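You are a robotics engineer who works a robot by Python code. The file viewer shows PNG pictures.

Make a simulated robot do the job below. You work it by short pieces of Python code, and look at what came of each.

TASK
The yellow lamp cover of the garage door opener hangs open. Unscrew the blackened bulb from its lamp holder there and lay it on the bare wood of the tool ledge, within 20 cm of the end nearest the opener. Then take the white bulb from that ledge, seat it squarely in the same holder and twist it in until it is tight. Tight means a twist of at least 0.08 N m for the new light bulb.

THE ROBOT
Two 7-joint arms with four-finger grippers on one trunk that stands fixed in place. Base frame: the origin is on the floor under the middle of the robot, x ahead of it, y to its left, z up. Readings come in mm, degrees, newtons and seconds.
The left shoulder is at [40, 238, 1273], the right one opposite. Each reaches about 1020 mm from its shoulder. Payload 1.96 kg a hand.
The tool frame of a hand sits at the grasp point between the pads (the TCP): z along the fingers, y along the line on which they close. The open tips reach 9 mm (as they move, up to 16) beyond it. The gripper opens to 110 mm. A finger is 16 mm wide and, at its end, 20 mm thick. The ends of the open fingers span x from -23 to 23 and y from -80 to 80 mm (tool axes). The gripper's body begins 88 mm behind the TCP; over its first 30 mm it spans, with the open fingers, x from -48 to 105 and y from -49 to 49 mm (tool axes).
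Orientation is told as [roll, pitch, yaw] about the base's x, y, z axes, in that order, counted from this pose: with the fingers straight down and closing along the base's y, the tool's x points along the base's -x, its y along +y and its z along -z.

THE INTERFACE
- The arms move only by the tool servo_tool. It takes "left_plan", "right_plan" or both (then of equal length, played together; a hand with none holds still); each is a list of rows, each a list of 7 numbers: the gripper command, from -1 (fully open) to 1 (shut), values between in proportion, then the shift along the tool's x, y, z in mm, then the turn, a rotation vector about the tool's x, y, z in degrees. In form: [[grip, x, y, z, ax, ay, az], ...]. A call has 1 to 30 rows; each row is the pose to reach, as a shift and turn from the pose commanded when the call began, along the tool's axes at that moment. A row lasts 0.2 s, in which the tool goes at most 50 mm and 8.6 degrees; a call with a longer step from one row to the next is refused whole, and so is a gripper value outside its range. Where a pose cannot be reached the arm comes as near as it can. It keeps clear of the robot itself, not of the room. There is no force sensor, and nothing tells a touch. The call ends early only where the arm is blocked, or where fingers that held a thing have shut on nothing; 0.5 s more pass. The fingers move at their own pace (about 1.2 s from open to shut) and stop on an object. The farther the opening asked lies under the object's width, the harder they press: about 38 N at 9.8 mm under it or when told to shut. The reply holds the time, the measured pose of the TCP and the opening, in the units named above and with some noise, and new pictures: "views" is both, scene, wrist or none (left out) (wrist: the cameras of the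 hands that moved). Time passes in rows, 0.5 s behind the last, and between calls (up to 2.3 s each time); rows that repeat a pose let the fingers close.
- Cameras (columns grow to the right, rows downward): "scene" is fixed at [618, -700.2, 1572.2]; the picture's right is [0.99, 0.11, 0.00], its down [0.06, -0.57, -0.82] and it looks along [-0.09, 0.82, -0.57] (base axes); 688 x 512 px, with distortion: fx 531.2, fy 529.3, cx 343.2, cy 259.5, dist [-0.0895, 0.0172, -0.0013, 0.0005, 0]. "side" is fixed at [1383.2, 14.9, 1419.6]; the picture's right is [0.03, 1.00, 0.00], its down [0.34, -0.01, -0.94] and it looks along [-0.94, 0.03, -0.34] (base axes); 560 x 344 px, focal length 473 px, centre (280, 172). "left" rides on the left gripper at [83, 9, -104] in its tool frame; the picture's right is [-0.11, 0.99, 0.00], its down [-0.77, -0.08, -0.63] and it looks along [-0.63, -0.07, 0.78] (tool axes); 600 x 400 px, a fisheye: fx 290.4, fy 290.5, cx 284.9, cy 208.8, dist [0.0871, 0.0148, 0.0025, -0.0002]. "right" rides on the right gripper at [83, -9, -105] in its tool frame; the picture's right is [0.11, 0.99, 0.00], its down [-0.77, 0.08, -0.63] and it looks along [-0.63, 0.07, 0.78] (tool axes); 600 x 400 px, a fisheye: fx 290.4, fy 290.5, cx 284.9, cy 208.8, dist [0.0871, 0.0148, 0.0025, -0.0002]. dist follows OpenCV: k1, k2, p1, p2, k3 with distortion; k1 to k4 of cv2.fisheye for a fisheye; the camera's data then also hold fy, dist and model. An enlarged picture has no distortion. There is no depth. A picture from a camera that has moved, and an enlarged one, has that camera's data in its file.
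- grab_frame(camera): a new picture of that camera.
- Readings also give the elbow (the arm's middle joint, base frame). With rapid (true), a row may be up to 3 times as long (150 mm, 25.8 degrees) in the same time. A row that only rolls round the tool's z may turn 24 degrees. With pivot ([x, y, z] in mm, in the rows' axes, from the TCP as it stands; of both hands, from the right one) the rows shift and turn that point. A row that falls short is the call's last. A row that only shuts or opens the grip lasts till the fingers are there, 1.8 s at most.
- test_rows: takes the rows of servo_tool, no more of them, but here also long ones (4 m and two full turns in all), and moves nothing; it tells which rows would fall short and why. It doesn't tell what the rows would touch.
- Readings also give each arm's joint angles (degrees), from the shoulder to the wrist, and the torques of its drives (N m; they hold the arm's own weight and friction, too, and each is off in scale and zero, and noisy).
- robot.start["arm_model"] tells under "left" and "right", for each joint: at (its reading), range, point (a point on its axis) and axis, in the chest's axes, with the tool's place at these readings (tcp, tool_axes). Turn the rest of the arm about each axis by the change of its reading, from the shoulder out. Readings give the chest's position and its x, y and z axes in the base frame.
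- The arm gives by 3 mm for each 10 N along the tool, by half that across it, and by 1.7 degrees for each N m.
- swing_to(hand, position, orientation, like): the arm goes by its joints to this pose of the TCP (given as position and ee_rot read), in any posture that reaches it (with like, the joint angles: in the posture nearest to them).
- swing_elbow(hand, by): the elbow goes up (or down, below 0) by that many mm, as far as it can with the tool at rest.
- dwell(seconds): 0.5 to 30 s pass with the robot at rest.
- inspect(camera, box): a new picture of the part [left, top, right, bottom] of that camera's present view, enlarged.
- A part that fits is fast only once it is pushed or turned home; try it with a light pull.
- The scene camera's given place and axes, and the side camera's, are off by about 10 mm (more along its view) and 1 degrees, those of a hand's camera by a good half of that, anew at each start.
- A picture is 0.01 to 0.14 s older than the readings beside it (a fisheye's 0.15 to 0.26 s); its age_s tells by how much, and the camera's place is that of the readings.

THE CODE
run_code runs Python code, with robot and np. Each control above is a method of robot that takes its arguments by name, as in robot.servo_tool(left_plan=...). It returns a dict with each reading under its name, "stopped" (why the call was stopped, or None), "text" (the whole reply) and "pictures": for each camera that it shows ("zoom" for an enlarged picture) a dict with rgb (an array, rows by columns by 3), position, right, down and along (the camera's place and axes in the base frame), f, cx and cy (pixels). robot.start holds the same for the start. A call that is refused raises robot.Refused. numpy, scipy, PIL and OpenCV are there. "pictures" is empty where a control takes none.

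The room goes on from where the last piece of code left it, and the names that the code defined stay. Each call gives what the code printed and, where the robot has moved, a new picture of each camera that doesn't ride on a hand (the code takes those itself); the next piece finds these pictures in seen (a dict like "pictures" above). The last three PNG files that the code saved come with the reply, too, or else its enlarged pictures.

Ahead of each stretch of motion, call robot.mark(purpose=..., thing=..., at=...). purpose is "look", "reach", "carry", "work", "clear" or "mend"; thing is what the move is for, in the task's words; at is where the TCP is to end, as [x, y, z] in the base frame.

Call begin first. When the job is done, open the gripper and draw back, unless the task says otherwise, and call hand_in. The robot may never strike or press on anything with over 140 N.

Request:
begin()

```text
The code runs in /workdir/runs/start0.
time: 0.0
left_position: [355.1, 79.9, 1296.3]
left_ee_rot: [-0.1, 0.1, -5.2]
left_opening: 110.3
left_joint angles: [114.8, 27.4, -73.5, 124.3, -98.0, 122.5, -124.5]
left_joint torques: [22.02, -2.2, 10.46, -5.92, 0.22, -0.16, -0.11]
left_elbow: [411.5, 415.6, 1452.7]
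right_position: [381.4, -233.7, 1264.0]
right_ee_rot: [0.0, 0.1, -5.4]
right_opening: 110.1
right_joint angles: [108.8, 49.9, -72.3, 129.5, -108.9, 134.0, -138.4]
right_joint torques: [18.31, -3.96, 9.6, -3.84, 0.12, -0.01, 0.06]
right_elbow: [329.6, -554.6, 1385.0]
chest position: [-0.3, 0.3, 1273.1]
chest axes: [[1.0, 0.0, 0.0], [0.0, 1.0, 0.0], [0.0, 0.0, 1.0]]
at 0 s; pictures: scene, side
```

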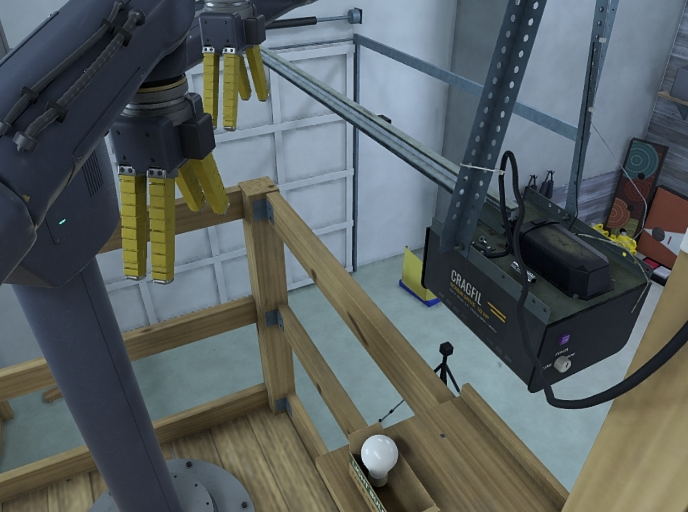

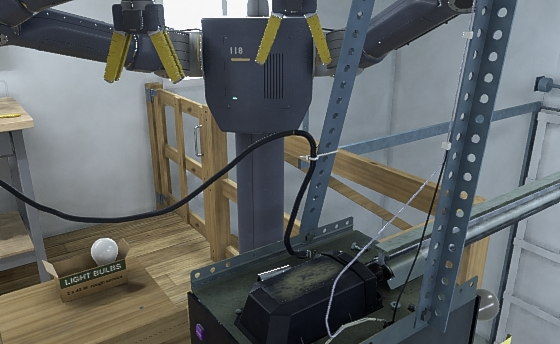

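```python
import json
from PIL import Image
s=robot.start
print(s.keys())
for k,v in s.items():
    if k not in('pictures','text'): print(k,v)
for k,p in s['pictures'].items():
    print(k,{a:b for a,b in p.items() if a!='rgb'})
for c in ['left','right']:
    r=robot.grab_frame(camera=c)
    for k,p in r['pictures'].items():
        print(k,{a:b for a,b in p.items() if a!='rgb'})
        Image.fromarray(p['rgb']).resize((1200,800),Image.LANCZOS).save(f'{c}0.png')
```

```text
dict_keys(['stopped', 'text', 'time', 'left_position', 'left_ee_rot', 'left_opening', 'left_joint angles', 'left_joint torques', 'left_elbow', 'right_position', 'right_ee_rot', 'right_opening', 'right_joint angles', 'right_joint torques', 'right_elbow', 'chest position', 'chest axes', 'pictures', 'arm_model'])
stopped None
time 0.0
left_position [355.1, 79.9, 1296.3]
left_ee_rot [-0.1, 0.1, -5.2]
left_opening 110.3
left_joint angles [114.8, 27.4, -73.5, 124.3, -98.0, 122.5, -124.5]
left_joint torques [22.02, -2.2, 10.46, -5.92, 0.22, -0.16, -0.11]
left_elbow [411.5, 415.6, 1452.7]
right_position [381.4, -233.7, 1264.0]
right_ee_rot [0.0, 0.1, -5.4]
right_opening 110.1
right_joint angles [108.8, 49.9, -72.3, 129.5, -108.9, 134.0, -138.4]
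right_joint torques [18.31, -3.96, 9.6, -3.84, 0.12, -0.01, 0.06]
right_elbow [329.6, -554.6, 1385.0]
chest position [-0.3, 0.3, 1273.1]
chest axes [[1.0, 0.0, 0.0], [0.0, 1.0, 0.0], [0.0, 0.0, 1.0]]
arm_model {'left': {'at': [114.78, 27.38, -73.53, 124.34, -98.01, 122.51, -124.54], 'range': [[-66.0, 170.0], [-23.0, 147.0], [-147.0, 147.0], [2.0, 144.0], [-164.0, 164.0], [-164.0, 164.0], [-172.0, 172.0]], 'point': [[40.0, 161.1, 0.0], [40.0, 238.3, 0.0], [147.0, 299.4, 49.4], [406.1, 413.7, 179.3], [408.9, 304.6, 214.8], [357.0, 79.7, 251.1], [356.9, 79.6, 196.1]], 'axis': [[0.0, -1.0, 0.0], [-0.4191, 0.0, 0.9079], [-0.8062, -0.46, -0.3721], [0.5203, -0.2518, -0.816], [0.2222, 0.9626, -0.1553], [0.7554, 0.4256, 0.4982], [0.0014, 0.0022, 1.0]], 'slides': [False, False, False, False, False, False, False], 'tcp': [356.7, 79.2, 23.2], 'tool_axes': [[-0.9959, 0.0904, 0.0012], [0.0904, 0.9959, -0.0023], [-0.0014, -0.0022, -1.0]]}, 'right': {'at': [108.81, 49.91, -72.31, 129.55, -108.87, 134.0, -138.42], 'range': [[-66.0, 170.0], [-23.0, 147.0], [-147.0, 147.0], [2.0, 144.0], [-164.0, 164.0], [-164.0, 164.0], [-172.0, 172.0]], 'point': [[40.0, -161.1, 0.0], [40.0, -238.3, 0.0], [120.9, -339.9, 27.6], [329.3, -556.5, 109.2], [364.9, -457.6, 155.3], [380.8, -233.3, 218.5], [380.8, -233.3, 163.5]], 'axis': [[0.0, -1.0, 0.0], [0.3225, 0.0, -0.9466], [0.6096, -0.765, 0.2077], [-0.5273, -0.1957, 0.8268], [0.0683, 0.9602, 0.2708], [-0.5121, 0.6983, -0.5001], [-0.0001, 0.0001, -1.0]], 'slides': [False, False, False, False, False, False, False], 'tcp': [380.8, -233.3, -9.3], 'tool_axes': [[-0.9957, 0.0929, 0.0001], [0.0929, 0.9957, 0.0001], [-0.0001, 0.0001, -1.0]]}}
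scene {'position': array([ 618. , -700.2, 1572.2]), 'right': array([0.9942, 0.1079, 0.    ]), 'down': array([ 0.0617, -0.5688, -0.8201]), 'along': array([-0.0885,  0.8153, -0.5722]), 'f': 531.2, 'cx': 343.2, 'cy': 259.5, 'fy': 529.3, 'dist': array([-0.0895,  0.0172, -0.0013,  0.0005,  0.    ]), 'model': 'radial', 'age_s': 0.051}
right {'position': array([ 296.7, -234.8, 1368. ]), 'right': array([-1.420e-02,  9.999e-01,  5.000e-04]), 'down': array([0.7775, 0.0108, 0.6289]), 'along': array([ 0.6287,  0.0092, -0.7776]), 'f': 290.4, 'cx': 284.9, 'cy': 208.8, 'fy': 290.5, 'dist': array([ 0.0871,  0.0148,  0.0025, -0.0002]), 'model': 'fisheye', 'age_s': 0.257}
left {'position': array([ 276.9,   94.7, 1400.3]), 'right': array([ 0.1958,  0.9806, -0.0031]), 'down': array([ 0.7632, -0.1503,  0.6283]), 'along': array([ 0.6156, -0.1254, -0.7779]), 'f': 290.4, 'cx': 284.9, 'cy': 208.8, 'fy': 290.5, 'dist': array([ 0.0871,  0.0148,  0.0025, -0.0002]), 'model': 'fisheye', 'age_s': 0.229}
side {'position': array([1383.2,   14.9, 1419.6]), 'right': array([0.0273, 0.9996, 0.    ]), 'down': array([ 0.3427, -0.0094, -0.9394]), 'along': array([-0.9391,  0.0256, -0.3428]), 'f': 472.6, 'cx': 280.0, 'cy': 172.0, 'age_s': 0.082}
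left {'position': array([ 276.9,   94.7, 1400.3]), 'right': array([ 0.1958,  0.9806, -0.0031]), 'down': array([ 0.7632, -0.1503,  0.6283]), 'along': array([ 0.6156, -0.1254, -0.7779]), 'f': 290.4, 'cx': 284.9, 'cy': 208.8, 'fy': 290.5, 'dist': array([ 0.0871,  0.0148,  0.0025, -0.0002]), 'model': 'fisheye', 'age_s': 0.229}
right {'position': array([ 296.7, -234.8, 1368. ]), 'right': array([-1.420e-02,  9.999e-01,  5.000e-04]), 'down': array([0.7775, 0.0108, 0.6289]), 'along': array([ 0.6287,  0.0092, -0.7776]), 'f': 290.4, 'cx': 284.9, 'cy': 208.8, 'fy': 290.5, 'dist': array([ 0.0871,  0.0148,  0.0025, -0.0002]), 'model': 'fisheye', 'age_s': 0.257}
at 0 s; pictures: left0.png, right0.png
```

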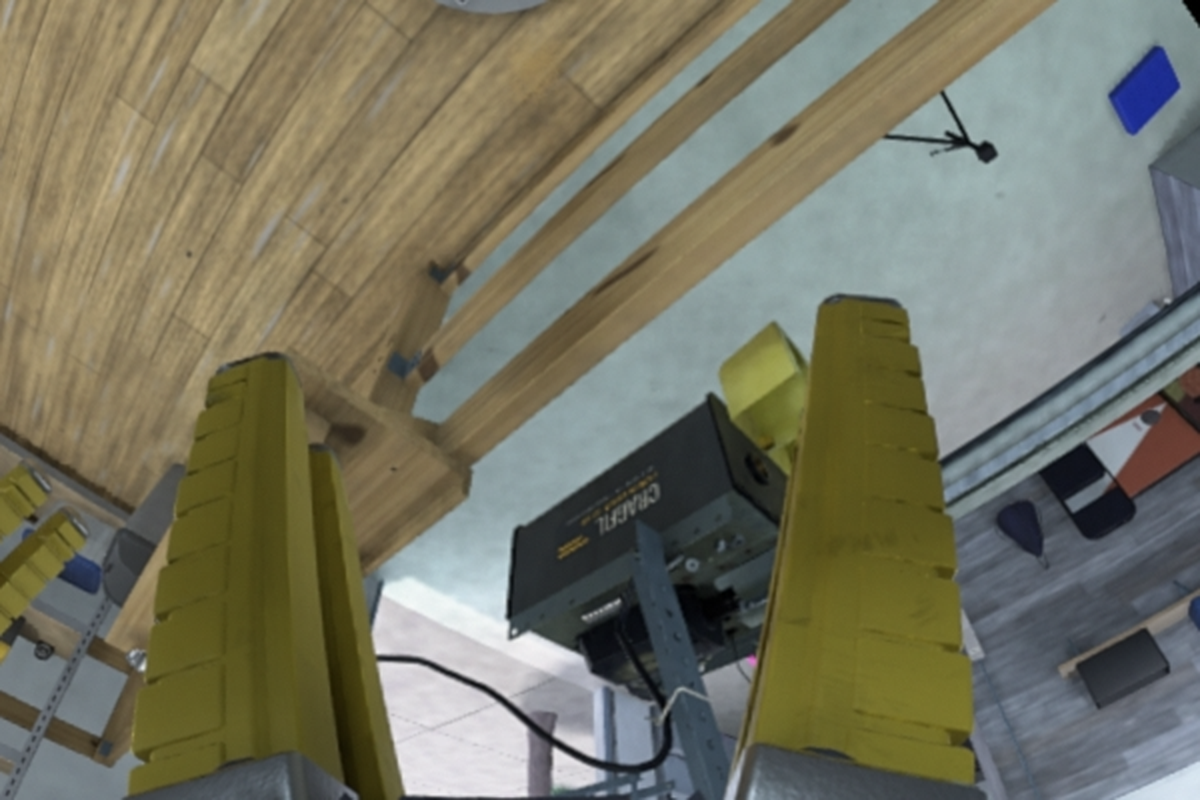

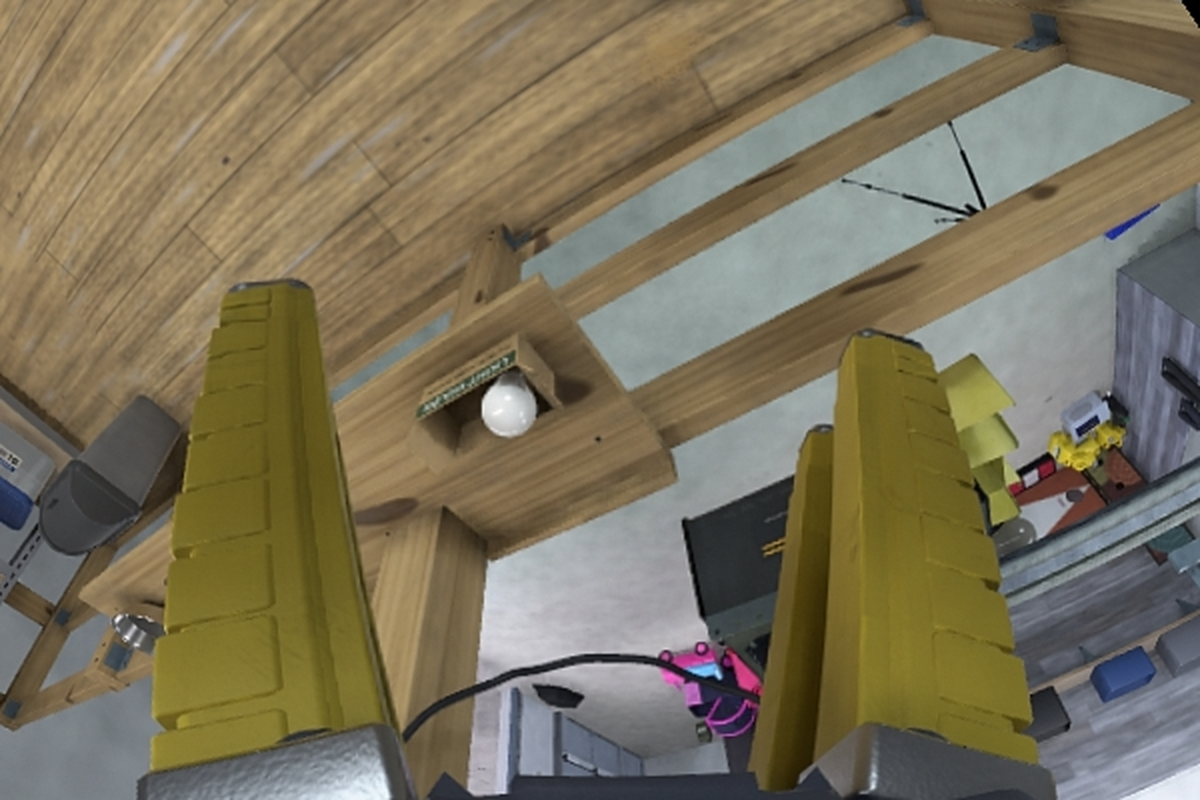

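```python
Z={}
def zoom(cam,box,name):
    r=robot.inspect(camera=cam,box=box)
    p=r['pictures']['zoom']; Z[name]=p
    print(name,p['rgb'].shape,{a:b for a,b in p.items() if a!='rgb'})
    Image.fromarray(p['rgb']).save(name+'.png')
    return p
zoom('side',[420,244,560,344],'side_b')
zoom('right',[430,160,570,300],'right_b')
zoom('left',[330,140,450,280],'left_b')
```

```text
side_b (344, 560, 3) {'position': array([1383.2,   14.9, 1419.6]), 'right': array([0.0273, 0.9996, 0.    ]), 'down': array([ 0.3427, -0.0094, -0.9394]), 'along': array([-0.9391,  0.0256, -0.3428]), 'f': 1625.6, 'cx': -403.2, 'cy': -247.7, 'age_s': 0.082}
right_b (600, 600, 3) {'position': array([ 296.7, -234.8, 1368. ]), 'right': array([-1.420e-02,  9.999e-01,  5.000e-04]), 'down': array([0.7775, 0.0108, 0.6289]), 'along': array([ 0.6287,  0.0092, -0.7776]), 'f': 765.7, 'cx': -408.3, 'cy': 223.0, 'age_s': 0.257}
left_b (600, 600, 3) {'position': array([ 276.9,   94.7, 1400.3]), 'right': array([ 0.1958,  0.9806, -0.0031]), 'down': array([ 0.7632, -0.1503,  0.6283]), 'along': array([ 0.6156, -0.1254, -0.7779]), 'f': 1129.5, 'cx': -142.5, 'cy': 294.5, 'age_s': 0.229}
at 0 s; pictures: side_b.png, right_b.png, left_b.png
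```

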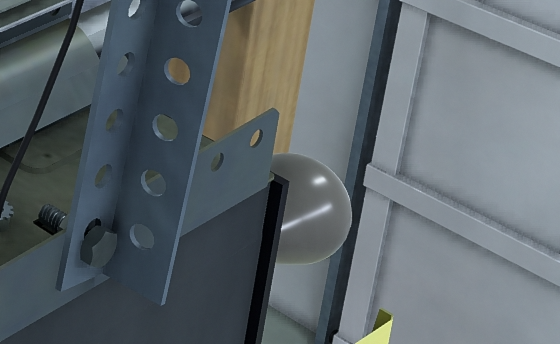

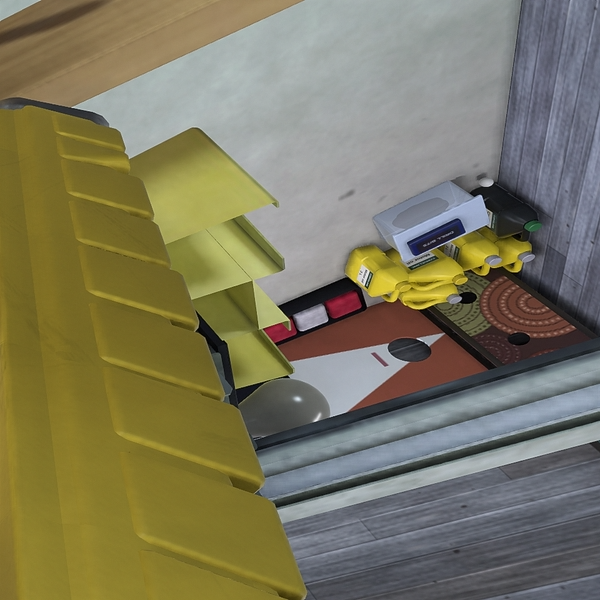

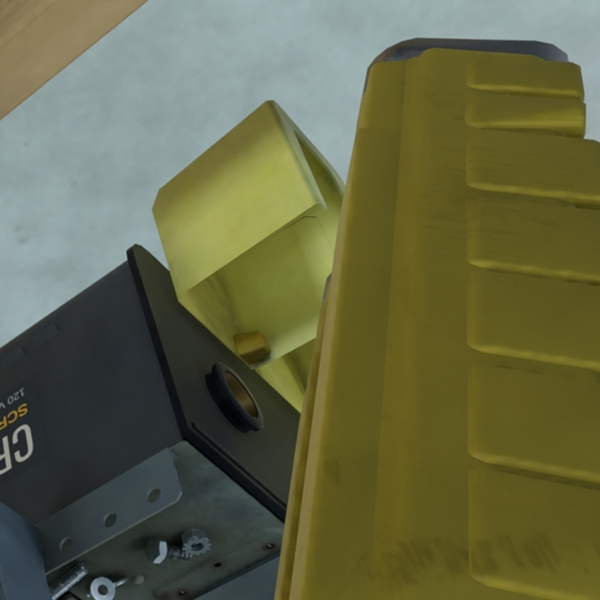

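```python
import cv2
from scipy.spatial.transform import Rotation as Rot
np.set_printoptions(precision=3,suppress=True,linewidth=150)
def camR(p): return np.stack([p['right'],p['down'],p['along']],1)
def Kof(p): return np.array([[p['f'],0,p['cx']],[0,p.get('fy',p['f']),p['cy']],[0,0,1.]])
def ray(p,uv):
    K=Kof(p); uv=np.array(uv,float).reshape(1,1,2)
    m=p.get('model')
    if m=='fisheye': n=cv2.fisheye.undistortPoints(uv,K,np.array(p['dist'],float)).ravel()
    elif m=='radial': n=cv2.undistortPoints(uv,K,np.array(p['dist'],float)).ravel()
    else: n=np.array([(uv[0,0,0]-p['cx'])/p['f'],(uv[0,0,1]-p['cy'])/p.get('fy',p['f'])])
    d=camR(p)@np.array([n[0],n[1],1]); return np.array(p['position'],float),d/np.linalg.norm(d)
def proj(p,X):
    X=np.atleast_2d(np.array(X,float)); c=(X-p['position'])@camR(p); K=Kof(p); m=p.get('model')
    if m=='fisheye':
        r=np.hypot(c[:,0],c[:,1]); th=np.arctan2(r,c[:,2]); k=p['dist']
        td=th*(1+k[0]*th**2+k[1]*th**4+k[2]*th**6+k[3]*th**8)
        return np.stack([K[0,0]*td*c[:,0]/r+K[0,2],K[1,1]*td*c[:,1]/r+K[1,2]],1)
    d=np.array(p['dist'],float) if m=='radial' else np.zeros(5)
    return cv2.projectPoints(c.reshape(-1,1,3),np.zeros(3),np.zeros(3),K,d)[0].reshape(-1,2)
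def tri(*rays):
    A=np.zeros((3,3));b=np.zeros(3)
    for o,d in rays:
        M=np.eye(3)-np.outer(d,d);A+=M;b+=M@o
    X=np.linalg.solve(A,b)
    return X,[round(float(np.linalg.norm(np.cross(X-o,d))),1) for o,d in rays]
def atz(r,z): o,d=r; return o+d*(z-o[2])/d[2]
P0=s['pictures']
print('old bulb',tri(ray(Z['side_b'],(297,208)),ray(Z['right_b'],(284,419))))
print('white bulb',tri(ray(P0['side'],(104,251)),ray(P0['scene'],(379,452)),ray(P0['right'],(254.5,204))))
zoom('scene',[390,170,670,410],'scene_o')
zoom('scene',[300,380,480,512],'scene_w')
zoom('left',[230,150,430,350],'left_o')
```

```text
old bulb (array([798.536, 332.083, 990.48 ]), [3.2, 3.2])
white bulb (array([ 610.92 , -285.12 ,  980.273]), [6.2, 8.5, 8.6])
scene_o (510, 688, 3) {'position': array([ 618. , -700.2, 1572.2]), 'right': array([0.994, 0.108, 0.   ]), 'down': array([ 0.062, -0.569, -0.82 ]), 'along': array([-0.088,  0.815, -0.572]), 'f': 1080.6, 'cx': -50.0, 'cy': 188.5, 'age_s': 0.051}
scene_w (510, 688, 3) {'position': array([ 618. , -700.2, 1572.2]), 'right': array([0.994, 0.108, 0.   ]), 'down': array([ 0.062, -0.569, -0.82 ]), 'along': array([-0.088,  0.815, -0.572]), 'f': 1947.0, 'cx': 167.4, 'cy': -446.1, 'age_s': 0.051}
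left_o (600, 600, 3) {'position': array([ 276.9,   94.7, 1400.3]), 'right': array([ 0.196,  0.981, -0.003]), 'down': array([ 0.763, -0.15 ,  0.628]), 'along': array([ 0.616, -0.125, -0.778]), 'f': 780.3, 'cx': 157.8, 'cy': 169.9, 'age_s': 0.229}
at 0 s; pictures: scene_o.png, scene_w.png, left_o.png
```

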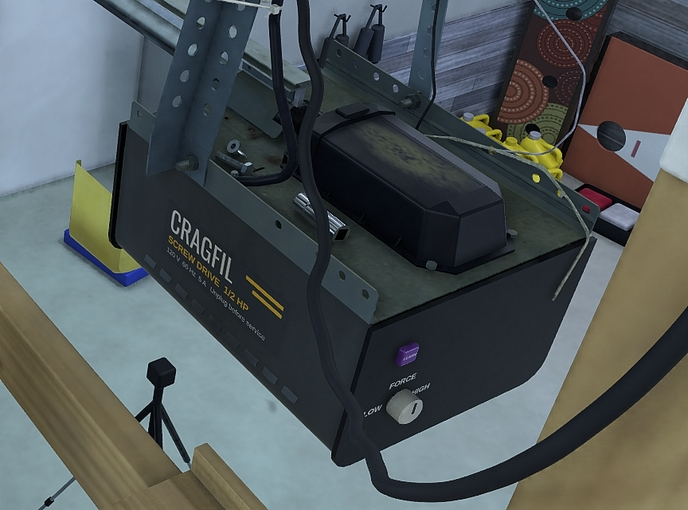

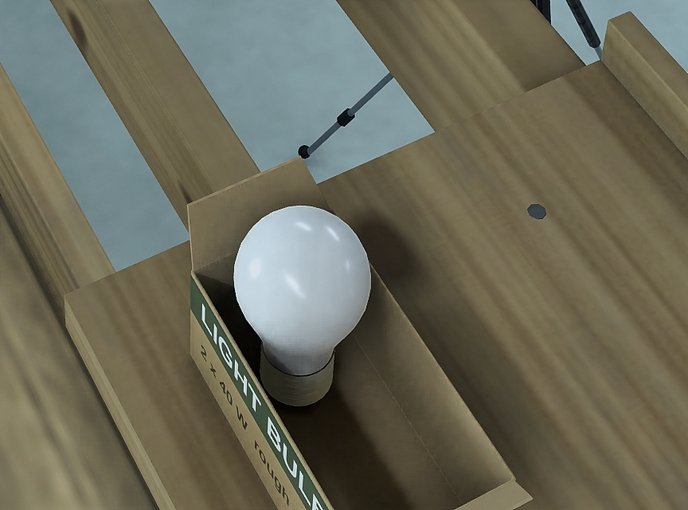

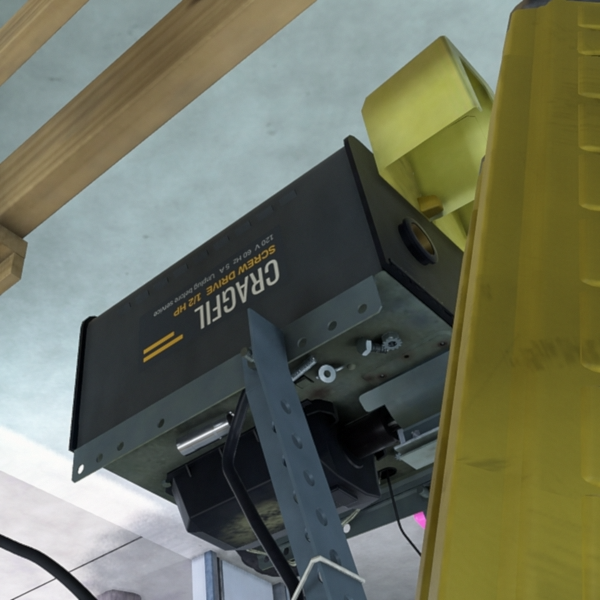

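```python
so,lo=Z['scene_o'],Z['left_o']
R0=P0['right'];L0=P0['left'];SC=P0['scene'];SD=P0['side']
fb=tri(ray(so,(113,245)),ray(lo,(348,137)));print('front bottom near',fb)
ft=tri(ray(so,(122,123)),ray(lo,(383,270)));print('front top near',ft)
rb=tri(ray(so,(335,464)),ray(lo,(88,317)),ray(R0,(341.5,260)));print('rear bottom near',rb)
rt=tri(ray(so,(372,325)),ray(lo,(70,450)),ray(R0,(351,310)),ray(SD,(188,293)));print('rear top near',rt)
print('ledge c1',tri(ray(Z['scene_w'],(65,294)),ray(R0,(270,137))))
print('ledge c2',tri(ray(Z['scene_w'],(631,12)),ray(R0,(338,241)),ray(L0,(234,248))))
print('nail',tri(ray(Z['scene_w'],(537,211)),ray(R0,(299,219.5)),ray(L0,(197,234.5))))
d=ft[0]-rt[0];print(d,np.degrees(np.arctan2(d[1],d[0])))
d=fb[0]-rb[0];print(d,np.degrees(np.arctan2(d[1],d[0])))
zoom('side',[0,200,230,344],'side_l')
zoom('right',[170,110,370,310],'right_l')
zoom('side',[300,150,560,344],'side_o')
```

```text
front bottom near (array([683.193, 174.158, 894.06 ]), [8.2, 8.2])
front top near (array([ 680.641,  169.052, 1042.211]), [6.4, 6.4])
rear bottom near (array([855.654, -86.825, 889.418]), [8.3, 6.6, 6.6])
rear top near (array([ 844.526,  -91.072, 1045.281]), [12.2, 5.9, 9.5, 6.7])
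ledge c1 (array([ 522.703, -253.031,  896.301]), [8.1, 8.1])
ledge c2 (array([ 744.922, -116.177,  932.218]), [9.9, 6.7, 7.0])
nail (array([ 704.687, -201.915,  908.827]), [8.4, 6.9, 6.1])
[-163.885  260.125   -3.071] 122.21189739133291
[-172.462  260.982    4.642] 123.45739943980038
side_l (344, 560, 3) {'position': array([1383.2,   14.9, 1419.6]), 'right': array([0.027, 1.   , 0.   ]), 'down': array([ 0.343, -0.009, -0.939]), 'along': array([-0.939,  0.026, -0.343]), 'f': 1128.9, 'cx': 668.9, 'cy': -66.9, 'age_s': 0.082}
right_l (600, 600, 3) {'position': array([ 296.7, -234.8, 1368. ]), 'right': array([-0.014,  1.   ,  0.001]), 'down': array([0.777, 0.011, 0.629]), 'along': array([ 0.629,  0.009, -0.778]), 'f': 813.4, 'cx': 346.9, 'cy': 296.0, 'age_s': 0.257}
side_o (344, 560, 3) {'position': array([1383.2,   14.9, 1419.6]), 'right': array([0.027, 1.   , 0.   ]), 'down': array([ 0.343, -0.009, -0.939]), 'along': array([-0.939,  0.026, -0.343]), 'f': 838.0, 'cx': 63.5, 'cy': 39.0, 'age_s': 0.082}
at 0 s; pictures: side_l.png, right_l.png, side_o.png
```

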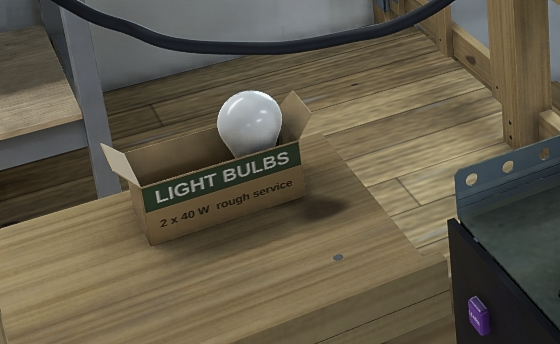

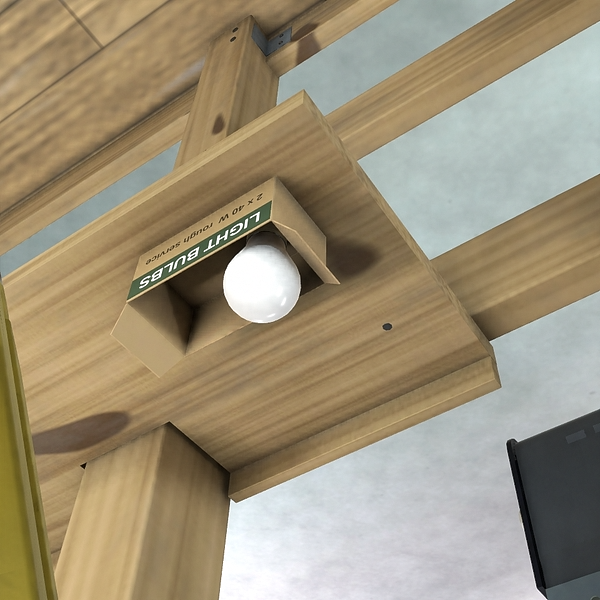

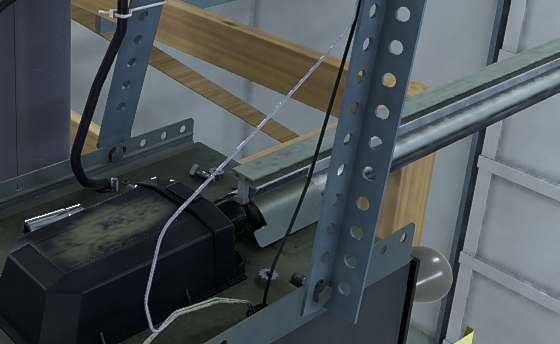

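```python
Image.fromarray(SC['rgb']).resize((1376,1024),Image.LANCZOS).save('sc.png')
Image.fromarray(SD['rgb']).resize((1400,860),Image.LANCZOS).save('sd.png')
zoom('scene',[90,0,390,290],'scene_h');
```

```text
scene_h (510, 688, 3) {'position': array([ 618. , -700.2, 1572.2]), 'right': array([0.994, 0.108, 0.   ]), 'down': array([ 0.062, -0.569, -0.82 ]), 'along': array([-0.088,  0.815, -0.572]), 'f': 895.1, 'cx': 526.1, 'cy': 456.6, 'age_s': 0.051}
at 0 s; pictures: sc.png, sd.png, scene_h.png
```

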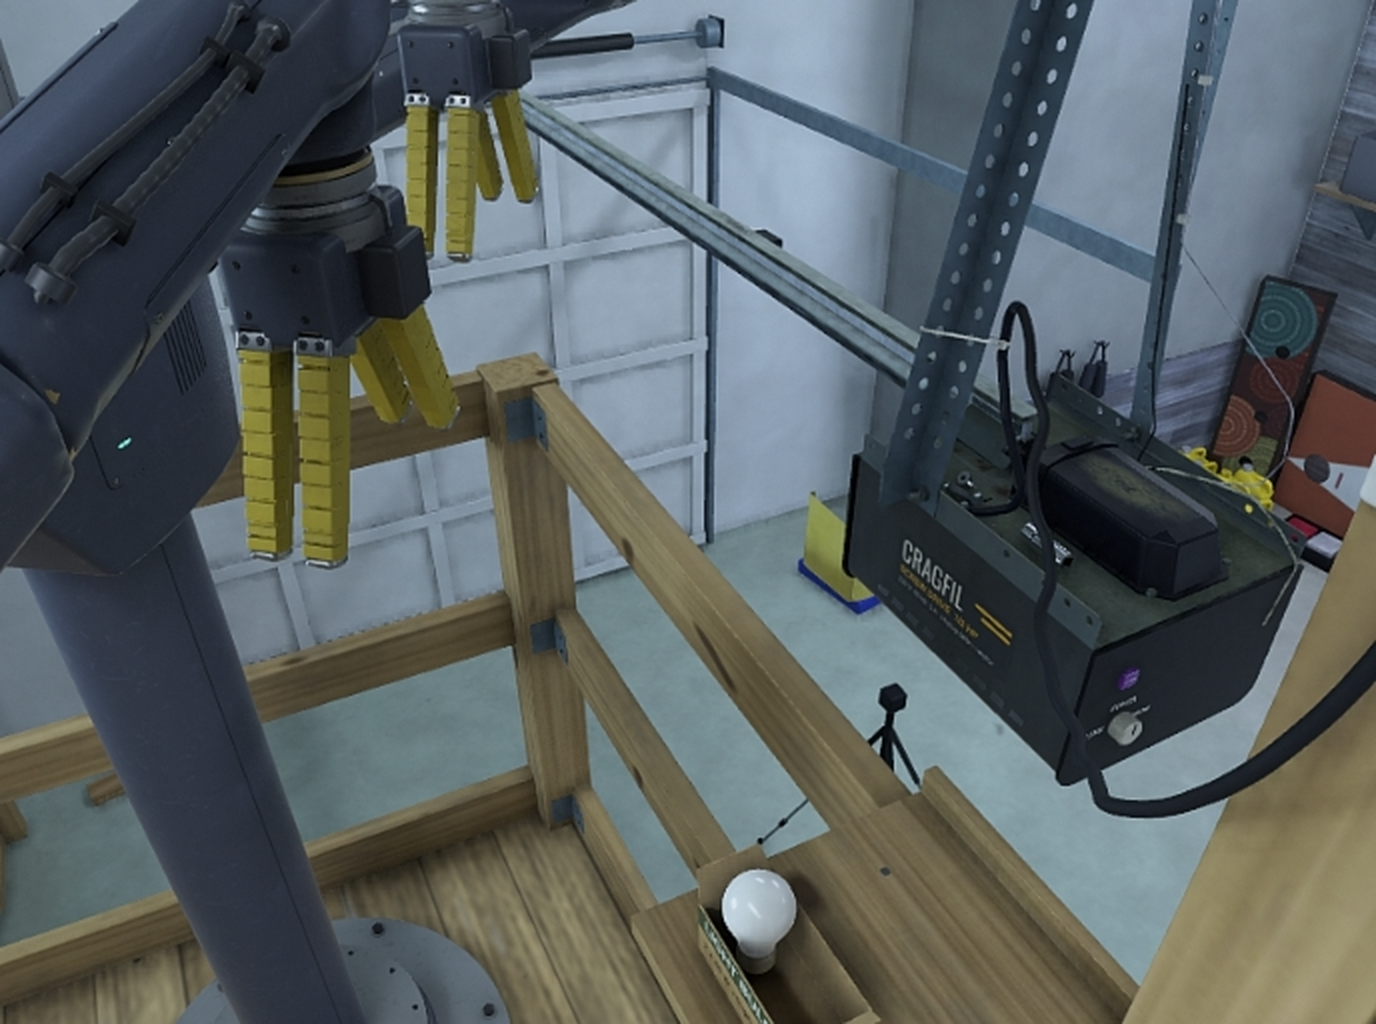

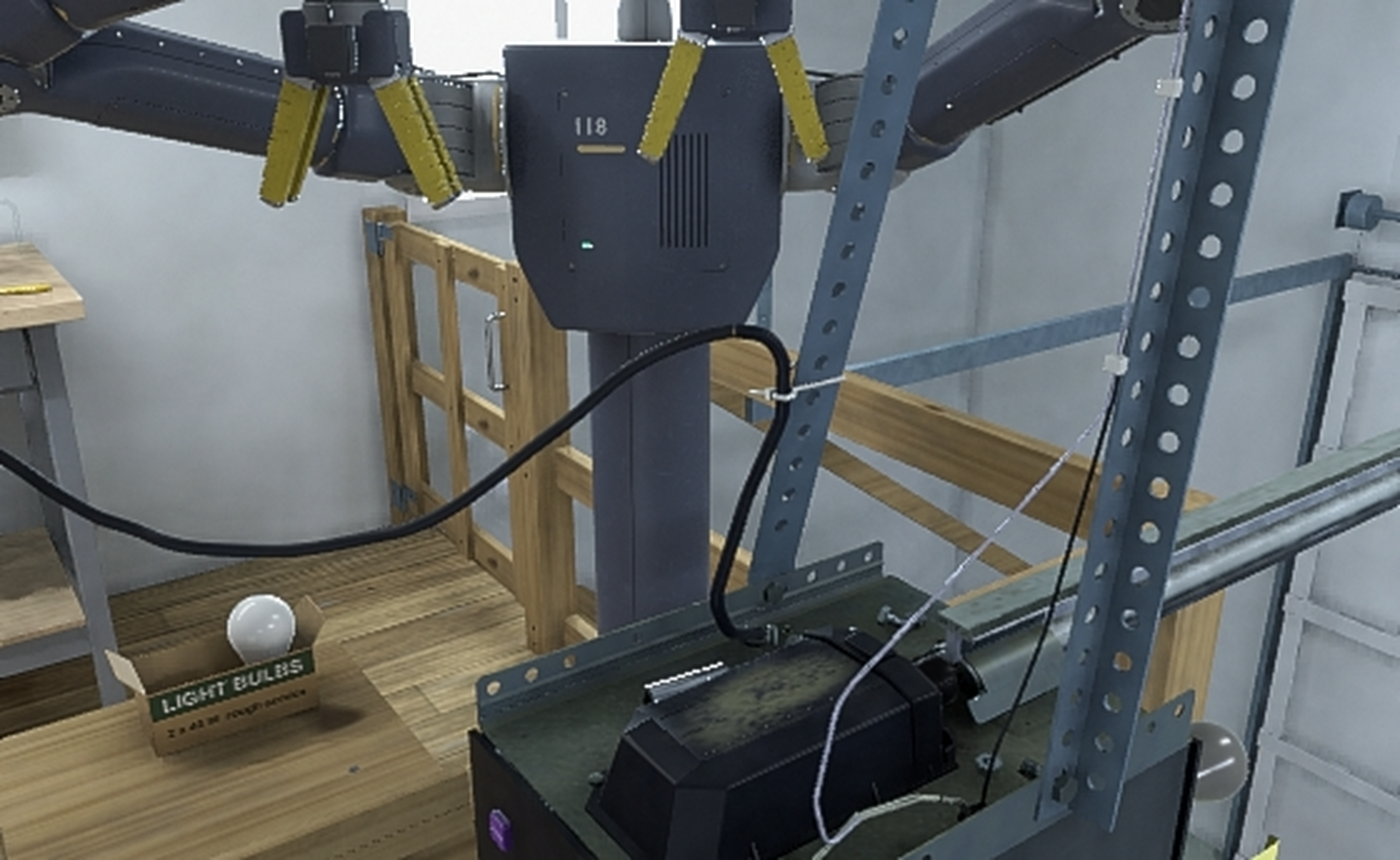

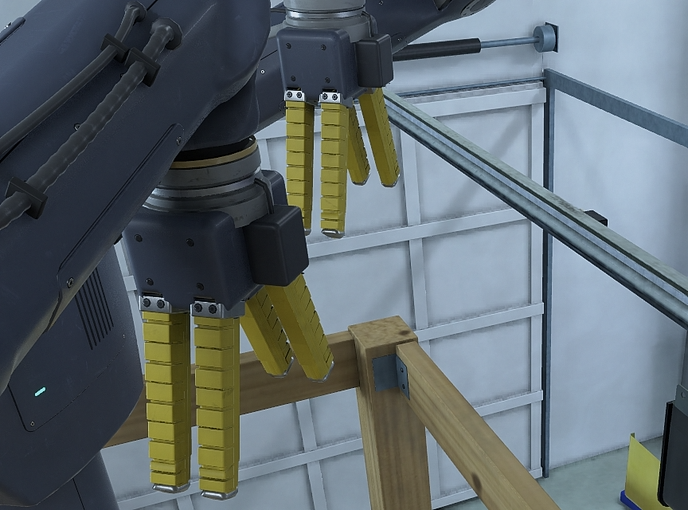

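```python
zoom('side',[180,200,370,310],'side_f');
zoom('side',[90,0,200,90],'side_rh');
zoom('side',[240,0,350,80],'side_lh');
```

```text
side_f (344, 560, 3) {'position': array([1383.2,   14.9, 1419.6]), 'right': array([0.027, 1.   , 0.   ]), 'down': array([ 0.343, -0.009, -0.939]), 'along': array([-0.939,  0.026, -0.343]), 'f': 1392.8, 'cx': 294.7, 'cy': -72.6, 'age_s': 0.082}
side_rh (344, 560, 3) {'position': array([1383.2,   14.9, 1419.6]), 'right': array([0.027, 1.   , 0.   ]), 'down': array([ 0.343, -0.009, -0.939]), 'along': array([-0.939,  0.026, -0.343]), 'f': 1806.3, 'cx': 796.0, 'cy': 657.4, 'age_s': 0.082}
side_lh (344, 560, 3) {'position': array([1383.2,   14.9, 1419.6]), 'right': array([0.027, 1.   , 0.   ]), 'down': array([ 0.343, -0.009, -0.939]), 'along': array([-0.939,  0.026, -0.343]), 'f': 2032.0, 'cx': 215.5, 'cy': 739.6, 'age_s': 0.082}
at 0 s; pictures: side_f.png, side_rh.png, side_lh.png
```

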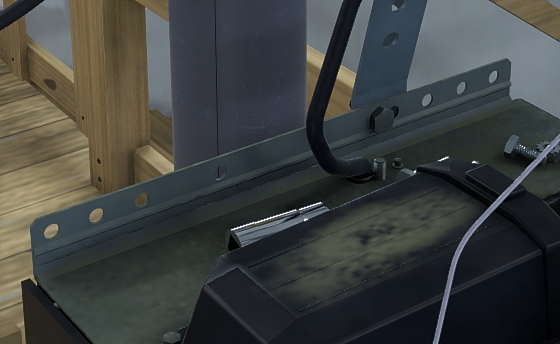

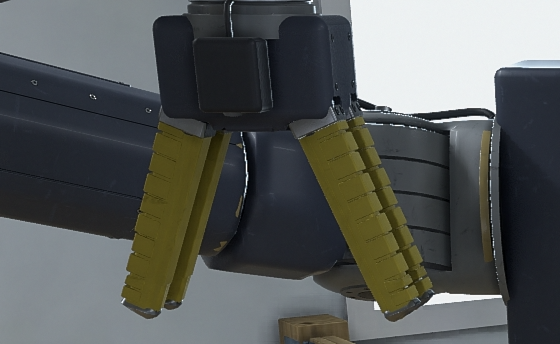

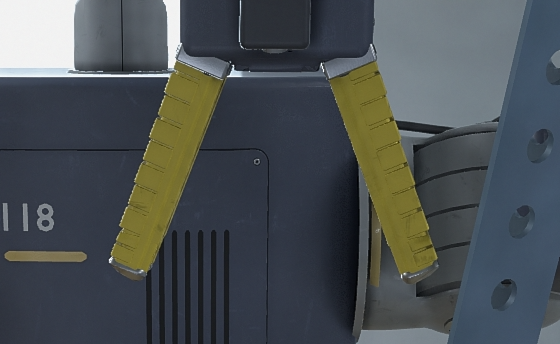

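```python
from scipy.optimize import least_squares
B0=np.diag([-1.,1,-1])
def Rof(rpy): return Rot.from_euler('xyz',rpy,degrees=True).as_matrix()@B0
def rpyof(R): return Rot.from_matrix(R@B0.T).as_euler('xyz',degrees=True)
def pose(r,h): return np.array(r[h+'_position'],float),Rof(r[h+'_ee_rot'])
pl,Rl=pose(s,'left');pr,Rr=pose(s,'right')
for k in Z: Z[k]['cam']=k.split('_')[0]
for k in P0: P0[k]['cam']=k
sf,sl,sw,rl,sh,sdo=[Z[k] for k in('side_f','side_l','scene_w','right_l','scene_h','side_o')]
obs={
'h1':[(so,(365,295)),(lo,(82,470)),(sf,(51,232))],
'h2':[(so,(344,278)),(lo,(99,459)),(sf,(96,215))],
'h3':[(lo,(121,446)),(sf,(141,200))],
'h4':[(so,(278,224)),(lo,(161,423)),(sf,(220,173))],
'h6':[(lo,(302,342)),(sf,(426,100))],
'h7':[(lo,(333,325)),(sf,(460,88))],
'h8':[(so,(139,114)),(lo,(362,309)),(sf,(493,77))],
'nail':[(sw,(537,211)),(sl,(338,258)),(rl,(387,327)),(L0,(197,234.3))],
'wb':[(sw,(302,274)),(sl,(250,121)),(rl,(262,284))],
'c1':[(sw,(65,294)),(rl,(304,90))],
'c2':[(sw,(631,12)),(rl,(501,386)),(L0,(234,248))],
'btn':[(so,(408,354)),(sl,(478,316))],
'ob':[(Z['side_b'],(297,208)),(Z['right_b'],(284,419))],
'bx1':[(sw,(193,273)),(rl,(273,200))],
'bx2':[(sw,(516,480)),(sl,(141,186)),(rl,(186,354))],
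}
known=[(Z['side_rh'],(141,310),pr+Rr@[-15,-68,5]),(Z['side_rh'],(401,312),pr+Rr@[-15,68,5]),
(Z['side_lh'],(128,273),pl+Rl@[-15,-68,5]),(Z['side_lh'],(421,275),pl+Rl@[-15,68,5]),
(sh,(169,485),pr+Rr@[15,-68,5]),(sh,(219,491),pr+Rr@[-15,-68,5]),(sh,(279,372),pr+Rr@[15,68,5]),(sh,(321,376),pr+Rr@[-15,68,5]),
(sh,(333,233),pl+Rl@[-15,-68,5]),(sh,(360,180),pl+Rl@[15,68,5]),(sh,(390,182),pl+Rl@[-15,68,5])]
cams=['scene','side','left','right']
def corr(p,c):
    q=dict(p);R=Rot.from_rotvec(np.radians(c[3:])).as_matrix()
    q['position']=p['position']+c[:3]
    for k in('right','down','along'): q[k]=R@p[k]
    return q
names=list(obs)
X0=np.array([tri(*[ray(p,uv) for p,uv in obs[n]])[0] for n in names])
def res(x):
    C=dict(zip(cams,x[:24].reshape(4,6)));X=x[24:].reshape(-1,3);r=[]
    for n,Xi in zip(names,X):
        for p,uv in obs[n]: r+=list((proj(corr(p,C[p['cam']]),Xi)[0]-uv)/1.2)
    for p,uv,Xi in known: r+=list((proj(corr(p,C[p['cam']]),Xi)[0]-uv)/3.5)
    for c in cams:
        k=1 if c in('scene','side') else .55
        r+=list(C[c][:3]/(7*k))+list(C[c][3:]/(.6*k))
    hz=X[:7,2]; r+=list((hz-hz.mean())/1.)
    return np.array(r)
sol=least_squares(res,np.r_[np.zeros(24),X0.ravel()],loss='soft_l1')
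C=dict(zip(cams,sol.x[:24].reshape(4,6)));XP=dict(zip(names,sol.x[24:].reshape(-1,3)))
print(C);
for n in names: print(n,XP[n])
print(np.round(sol.fun,1))
d=XP['h8']-XP['h1'];print(np.degrees(np.arctan2(d[1],d[0])),np.linalg.norm(d))
d=XP['c2']-XP['c1'];print(np.degrees(np.arctan2(d[1],d[0])),np.linalg.norm(d))
```

```text
{'scene': array([-5.679, 16.663, -2.18 , -0.342,  0.118,  0.848]), 'side': array([-2.436,  4.987, -4.045,  0.113,  0.112, -0.005]), 'left': array([-0.01 ,  2.686,  0.885,  0.01 , -0.157,  0.153]), 'right': array([ 7.855, -2.639,  1.625,  0.975, -0.176, -0.23 ])}
h1 [ 830.402  -74.817 1069.746]
h2 [ 817.844  -56.437 1070.069]
h3 [ 803.794  -36.256 1069.684]
h4 [ 779.16     0.449 1069.792]
h6 [ 704.073  110.381 1069.802]
h7 [ 690.209  131.14  1069.895]
h8 [ 677.289  151.012 1070.221]
nail [ 695.88  -196.87   922.194]
wb [ 607.387 -279.164  984.651]
c1 [ 517.817 -251.974  916.561]
c2 [ 734.53  -112.088  946.335]
btn [ 873.851  -68.835 1011.88 ]
ob [ 810.058  331.661 1001.455]
bx1 [ 568.414 -270.206  964.924]
bx2 [ 679.694 -335.321  969.897]
[ 0.8  0.1 -1.  -0.4  0.5 -0.3 -0.7 -1.1  0.4  0.1 -0.7  0.6 -0.3  0.2  0.2 -0.   0.1  1.3  0.4  0.1  0.1 -0.4  0.   0.  -0.  -0.  -0.5 -0.   0.4
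 -0.1  0.6  0.7  0.6 -0.3 -0.3 -0.3  0.4 -0.4 -0.1 -0.  -0.7 -2.   0.1  0.3  0.6 -0.2  0.4 -0.4 -0.7 -1.2 -0.8  0.5  1.4  3.3  0.1 -0.3 -0.6 -0.9
  0.5  0.9  0.1  0.3  0.1 -0.1 -0.3  0.3  0.6  0.3 -0.7  0.6  1.5  8.3 -0.2 -0.7 -0.4  3.7 -1.1  0.   2.1 -0.2 -1.5  0.1  3.4 -0.4 -0.9 -0.1  1.6
  0.4  1.   0.6 -0.3 -0.2 -0.8 -0.1  0.3 -0.  -0.3 -0.2 -0.4 -0.2 -0.8  2.4 -0.3 -0.6  0.2  1.4 -0.3  0.7 -0.6  0.2  0.2 -0.  -0.   0.7  0.2  0.
 -0.5  0.5  2.  -0.7  0.4  3.  -0.5 -0.7 -0.1  0.2 -0.2 -0.1 -0.1  0.   0.3]
124.13752842853533 272.8415901617316
32.841934856470175 259.6520120748326
at 0 s; pictures: none, as the robot has not moved
```

```python
obs['bx2']=obs['bx2'][:2]
sol=least_squares(res,sol.x,loss='soft_l1')
C=dict(zip(cams,sol.x[:24].reshape(4,6)));XP=dict(zip(names,sol.x[24:].reshape(-1,3)))
print(C)
for n in names: print(n,XP[n])
def cc(p): return corr(p,C[p['cam']])
def cr(p,uv): return ray(cc(p),uv)
ang=np.radians(124.0);U=np.array([np.cos(ang),np.sin(ang),0]);V=np.array([np.sin(ang),-np.cos(ang),0]);W=np.array([0,0,1.])
ft=tri(cr(so,(122,123)),cr(lo,(383,270)));fb=tri(cr(so,(113,245)),cr(lo,(348,137)));print(ft,fb)
O=np.r_[ft[0][:2],0]
M=np.stack([U,V,W],1)
def uvz(X): return (np.array(X)-O)@M
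def xyz(u,v,z): return O+M@np.array([u,v,z],float)
def atv(r,v): o,d=r; return o+d*(v-(o-O)@V)/(d@V)
def atu(r,u): o,d=r; return o+d*(u-(o-O)@U)/(d@U)
for n in names: print(n,uvz(XP[n]))
print('shoulder',uvz([40,238,1273]),'base',uvz([0,0,0]),'lh',uvz(pl),'rh',uvz(pr))
print('far front top',uvz(atu(cr(Z['side_b'],(288,178)),0)))
print('far hole',uvz(atz(cr(Z['side_b'],(256,137)),XP['h8'][2])))
print('empty socket',uvz(atu(cr(Z['left_b'],(241,395)),8)))
for q in [(232,163),(250,177),(260,247),(560,28),(560,40),(560,88)]: print('rail',q,[uvz(atv(cr(sdo,q),v)) for v in (105,125,145)])
print('post',tri(cr(sh,(401,316)),cr(SD,(486,198))))
for q in [(349,327),(401,316),(417,339),(363,350)]: print('posttop',uvz(atz(cr(sh,q),915)))
for q in [(336,0),(436,133),(590,64),(540,0)]: print('railing',uvz(atz(cr(sw,q),895)))
print('cover',[ (uvz(t[0]),t[1]) for t in [tri(cr(so,(77,160)),cr(Z['right_b'],(278,207))), tri(cr(Z['side_b'],(381,309)),cr(Z['right_b'],(294,372))),tri(cr(so,(77,160)),cr(Z['left_b'],(326,208)))]])
```

```text
{'scene': array([-6.459, 16.538, -2.52 , -0.314,  0.098,  0.792]), 'side': array([-2.306,  5.111, -3.458,  0.066,  0.082, -0.014]), 'left': array([ 0.032,  2.689,  0.995,  0.032, -0.163,  0.129]), 'right': array([10.403, -3.687, -0.535,  1.185, -0.09 , -0.145])}
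h1 [ 830.335  -74.962 1069.871]
h2 [ 817.812  -56.55  1070.195]
h3 [ 803.768  -36.353 1069.811]
h4 [ 779.199    0.371 1069.912]
h6 [ 704.25   110.341 1069.89 ]
h7 [ 690.411  131.107 1069.975]
h8 [ 677.509  150.988 1070.298]
nail [ 695.799 -196.9    922.304]
wb [ 607.235 -279.088  984.688]
c1 [ 517.647 -251.208  915.725]
c2 [ 734.628 -111.527  945.765]
btn [ 873.839  -69.023 1012.004]
ob [ 810.252  331.642 1001.334]
bx1 [ 568.174 -269.235  963.655]
bx2 [ 679.121 -336.94   972.562]
(array([ 664.209,  167.684, 1051.233]), [0.7, 0.7]) (array([667.752, 172.643, 905.73 ]), [0.2, 0.2])
h1 [-294.059    2.039 1069.871]
h2 [-271.792    1.953 1070.195]
h3 [-247.194    1.603 1069.811]
h4 [-203.01     1.77  1069.912]
h6 [ -69.929    1.129 1069.89 ]
h7 [ -44.975    1.269 1069.975]
h8 [ -21.278    1.69  1070.298]
nail [-319.919 -177.684  922.304]
wb [-338.531 -297.066  984.688]
c1 [-265.32  -355.747  915.725]
c2 [-270.854  -97.753  945.765]
btn [-313.462   41.426 1012.004]
ob [  54.261  212.759 1001.334]
bx1 [-308.52  -323.939  963.655]
bx2 [-426.69  -269.819  972.562]
shoulder [ 407.348 -478.173 1273.   ] base [ 232.405 -644.422    0.   ] lh [ 100.076 -305.351 1296.3  ] rh [-174.617 -458.91  1264.   ]
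far front top [   0.     235.394 1050.968]
far hole [ -13.629  227.679 1070.298]
empty socket [  8.     67.216 980.733]
rail (232, 163) [array([ -66.115,  105.   , 1093.97 ]), array([ -88.599,  125.   , 1109.818]), array([-111.083,  145.   , 1125.666])]
rail (250, 177) [array([ -43.031,  105.   , 1073.768]), array([ -66.65 ,  125.   , 1090.609]), array([ -90.27 ,  145.   , 1107.451])]
rail (260, 247) [array([-22.053, 105.   , 998.153]), array([ -46.705,  125.   , 1018.715]), array([ -71.356,  145.   , 1039.276])]
rail (560, 28) [array([ 467.822,  105.   , 1100.626]), array([ 419.073,  125.   , 1116.146]), array([ 370.325,  145.   , 1131.667])]
rail (560, 40) [array([ 474.494,  105.   , 1084.574]), array([ 425.417,  125.   , 1100.884]), array([ 376.341,  145.   , 1117.194])]
rail (560, 88) [array([ 502.502,  105.   , 1017.196]), array([ 452.048,  125.   , 1036.82 ]), array([ 401.593,  145.   , 1056.445])]
post (array([249.833, 593.592, 925.104]), [2.4, 2.4])
posttop [ 600.371 -188.189  915.   ]
posttop [ 599.247 -100.455  915.   ]
posttop [ 512.283 -106.486  915.   ]
posttop [ 516.558 -192.958  915.   ]
railing [-171.383 -178.211  895.   ]
railing [-253.853 -178.669  895.   ]
railing [-253.632  -98.198  895.   ]
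railing [-213.564  -95.901  895.   ]
cover [(array([ 88.612,  15.793, 955.412]), [2.3, 2.3]), (array([ 90.276, 238.915, 951.232]), [1.2, 1.2]), (array([ 95.939,  20.924, 947.56 ]), [0.8, 0.8])]
at 0 s; pictures: none, as the robot has not moved
```

```python
def zoom(cam,box,name):
    r=robot.inspect(camera=cam,box=box)
    p=r['pictures']['zoom']; Z[name]=p; p['cam']=cam
    Image.fromarray(p['rgb']).save(name+'.png')
    return p
zoom('side',[360,200,500,300],'side_r');
zoom('scene',[385,230,465,315],'scene_c');
zoom('left',[460,130,600,280],'left_r');
```

```text
at 0 s; pictures: side_r.png, scene_c.png, left_r.png
```

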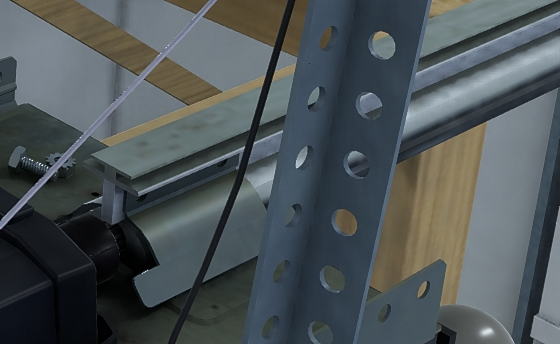

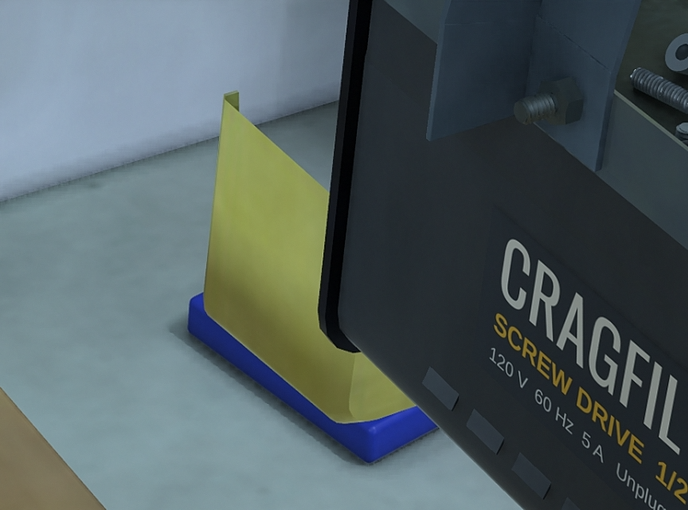

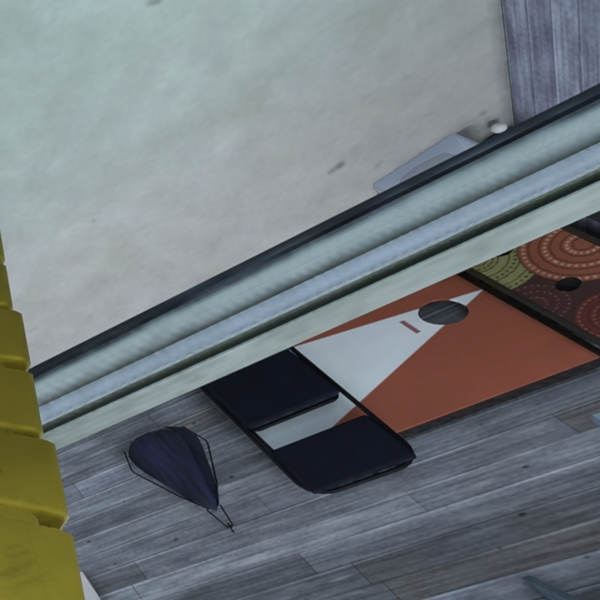

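```python
def zline(p,q):
    r=cr(p,q);return [uvz(atv(r,v))[[0,2]].round(0) for v in (100,116,132)]
print('side low',zline(Z['side_r'],(560,86)),zline(Z['side_r'],(400,163)),zline(sdo,(560,88)))
print('side top',zline(Z['side_r'],(91,152)),zline(Z['side_r'],(132,178)))
print('left low',zline(Z['left_r'],(30,368)),zline(Z['left_r'],(600,83)))
print('left top',zline(Z['left_r'],(56,449)),zline(Z['left_r'],(600,212)))
print('right low',zline(Z['right_b'],(254,441)),zline(Z['right_b'],(600,339)))
print('scene low',zline(sh,(688,330)),zline(sh,(400,125)))
for q in [(226,95),(204,313),(349,422),(331,193)]: print('cover',[uvz(atv(cr(Z['scene_c'],q),v)) for v in (0,10)])
for q in [(326,208),(272,100),(153,207),(180,292)]: print('coverL',[uvz(atv(cr(Z['left_b'],q),v)) for v in (0,10)])
for q in [(278,207),(197,128)]: print('coverR',[uvz(atv(cr(Z['right_b'],q),v)) for v in (0,10)])
print('coverS',[uvz(atv(cr(Z['side_b'],(391,314)),v)) for v in (225,235)])
AM=s['arm_model'];CH=np.array(s['chest position'])
def fk(q,h='left',pts=False):
    m=AM[h];R=np.eye(3);t=np.zeros(3);P=[];A=[]
    for i in range(7):
        a=np.array(m['axis'][i]);a=a/np.linalg.norm(a);p=np.array(m['point'][i])
        P.append(R@p+t+CH);A.append(R@a)
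        Ri=Rot.from_rotvec(a*np.radians(q[i]-m['at'][i])).as_matrix()
        t=R@(p-Ri@p)+t;R=R@Ri
    T=Rot.from_matrix(np.array(m['tool_axes']).T).as_matrix()
    out=(R@np.array(m['tcp'])+t+CH,R@T)
    return out+(np.array(P),np.array(A)) if pts else out
p,R,P,A=fk(AM['left']['at'],pts=True)
print([round(np.linalg.norm(P[i+1]-P[i]),1) for i in range(6)],[round(np.degrees(np.arccos(A[i]@A[i+1])),1) for i in range(6)])
print(fk(np.zeros(7),pts=True))
```

```text
side low [array([ 325., 1006.]), array([ 292., 1022.]), array([ 259., 1038.])] [array([ 174., 1006.]), array([ 147., 1022.]), array([ 120., 1038.])] [array([ 515., 1012.]), array([ 475., 1028.]), array([ 434., 1044.])]
side top [array([ -60., 1086.]), array([ -78., 1099.]), array([ -96., 1112.])] [array([ -33., 1065.]), array([ -52., 1079.]), array([ -71., 1092.])]
left low [array([ 161., 1063.]), array([ 161., 1051.]), array([ 161., 1039.])] [array([ 440., 1064.]), array([ 450., 1052.]), array([ 460., 1040.])]
left top [array([ 144., 1124.]), array([ 144., 1114.]), array([ 143., 1105.])] [array([ 387., 1126.]), array([ 395., 1116.]), array([ 403., 1107.])]
right low [array([   1., 1065.]), array([   5., 1058.]), array([   9., 1050.])] [array([ 185., 1067.]), array([ 193., 1060.]), array([ 202., 1052.])]
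scene low [array([ 108., 1067.]), array([ 128., 1054.]), array([ 148., 1041.])] [array([1104., 1074.]), array([1150., 1061.]), array([1196., 1049.])]
cover [array([ 67.284,  -0.   , 969.48 ]), array([ 81.592,  10.   , 957.931])]
cover [array([ 70.34 ,  -0.   , 873.226]), array([ 84.707,  10.   , 859.825])]
cover [array([-19.313,   0.   , 888.462]), array([ -6.671,  10.   , 875.355])]
cover [array([  3.469,  -0.   , 968.788]), array([ 16.549,  10.   , 957.226])]
coverL [array([ 99.443,   0.   , 973.62 ]), array([ 97.811,  10.   , 961.752])]
coverL [array([102.243,   0.   , 877.408]), array([100.688,  10.   , 862.871])]
coverL [array([ 22.423,   0.   , 893.896]), array([ 18.653,  10.   , 879.816])]
coverL [array([ 20.998,  -0.   , 966.213]), array([ 17.189,  10.   , 954.14 ])]
coverR [array([ 82.252,   0.   , 970.112]), array([ 86.443,  10.   , 962.517])]
coverR [array([ 87.476,   0.   , 875.104]), array([ 91.768,  10.   , 865.693])]
coverS [array([130.861, 225.   , 919.207]), array([108.038, 235.   , 936.547])]
[np.float64(77.2), np.float64(132.8), np.float64(311.6), np.float64(114.8), np.float64(233.6), np.float64(55.0)] [np.float64(90.0), np.float64(90.0), np.float64(90.0), np.float64(90.0), np.float64(60.0), np.float64(60.0)]
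(array([ 39.813, 238.739, 259.098]), array([[-1., -0.,  0.],
       [-0.,  1.,  0.],
       [-0.,  0., -1.]]), array([[  39.7  ,  161.4  , 1273.1  ],
       [  39.7  ,  238.6  , 1273.1  ],
       [  39.704,  238.656, 1140.35 ],
       [  72.799,  238.665,  830.55 ],
       [  39.753,  238.717,  720.646],
       [  39.738,  238.714,  486.998],
       [  39.768,  238.731,  431.998]]), array([[ 0.   , -1.   ,  0.   ],
       [ 1.   ,  0.   , -0.   ],
       [ 0.   , -0.   ,  1.   ],
       [ 0.   , -1.   , -0.   ],
       [ 0.   , -0.   ,  1.   ],
       [ 0.   , -0.866,  0.5  ],
       [-0.   , -0.   ,  1.   ]]))
at 0 s; pictures: none, as the robot has not moved
```

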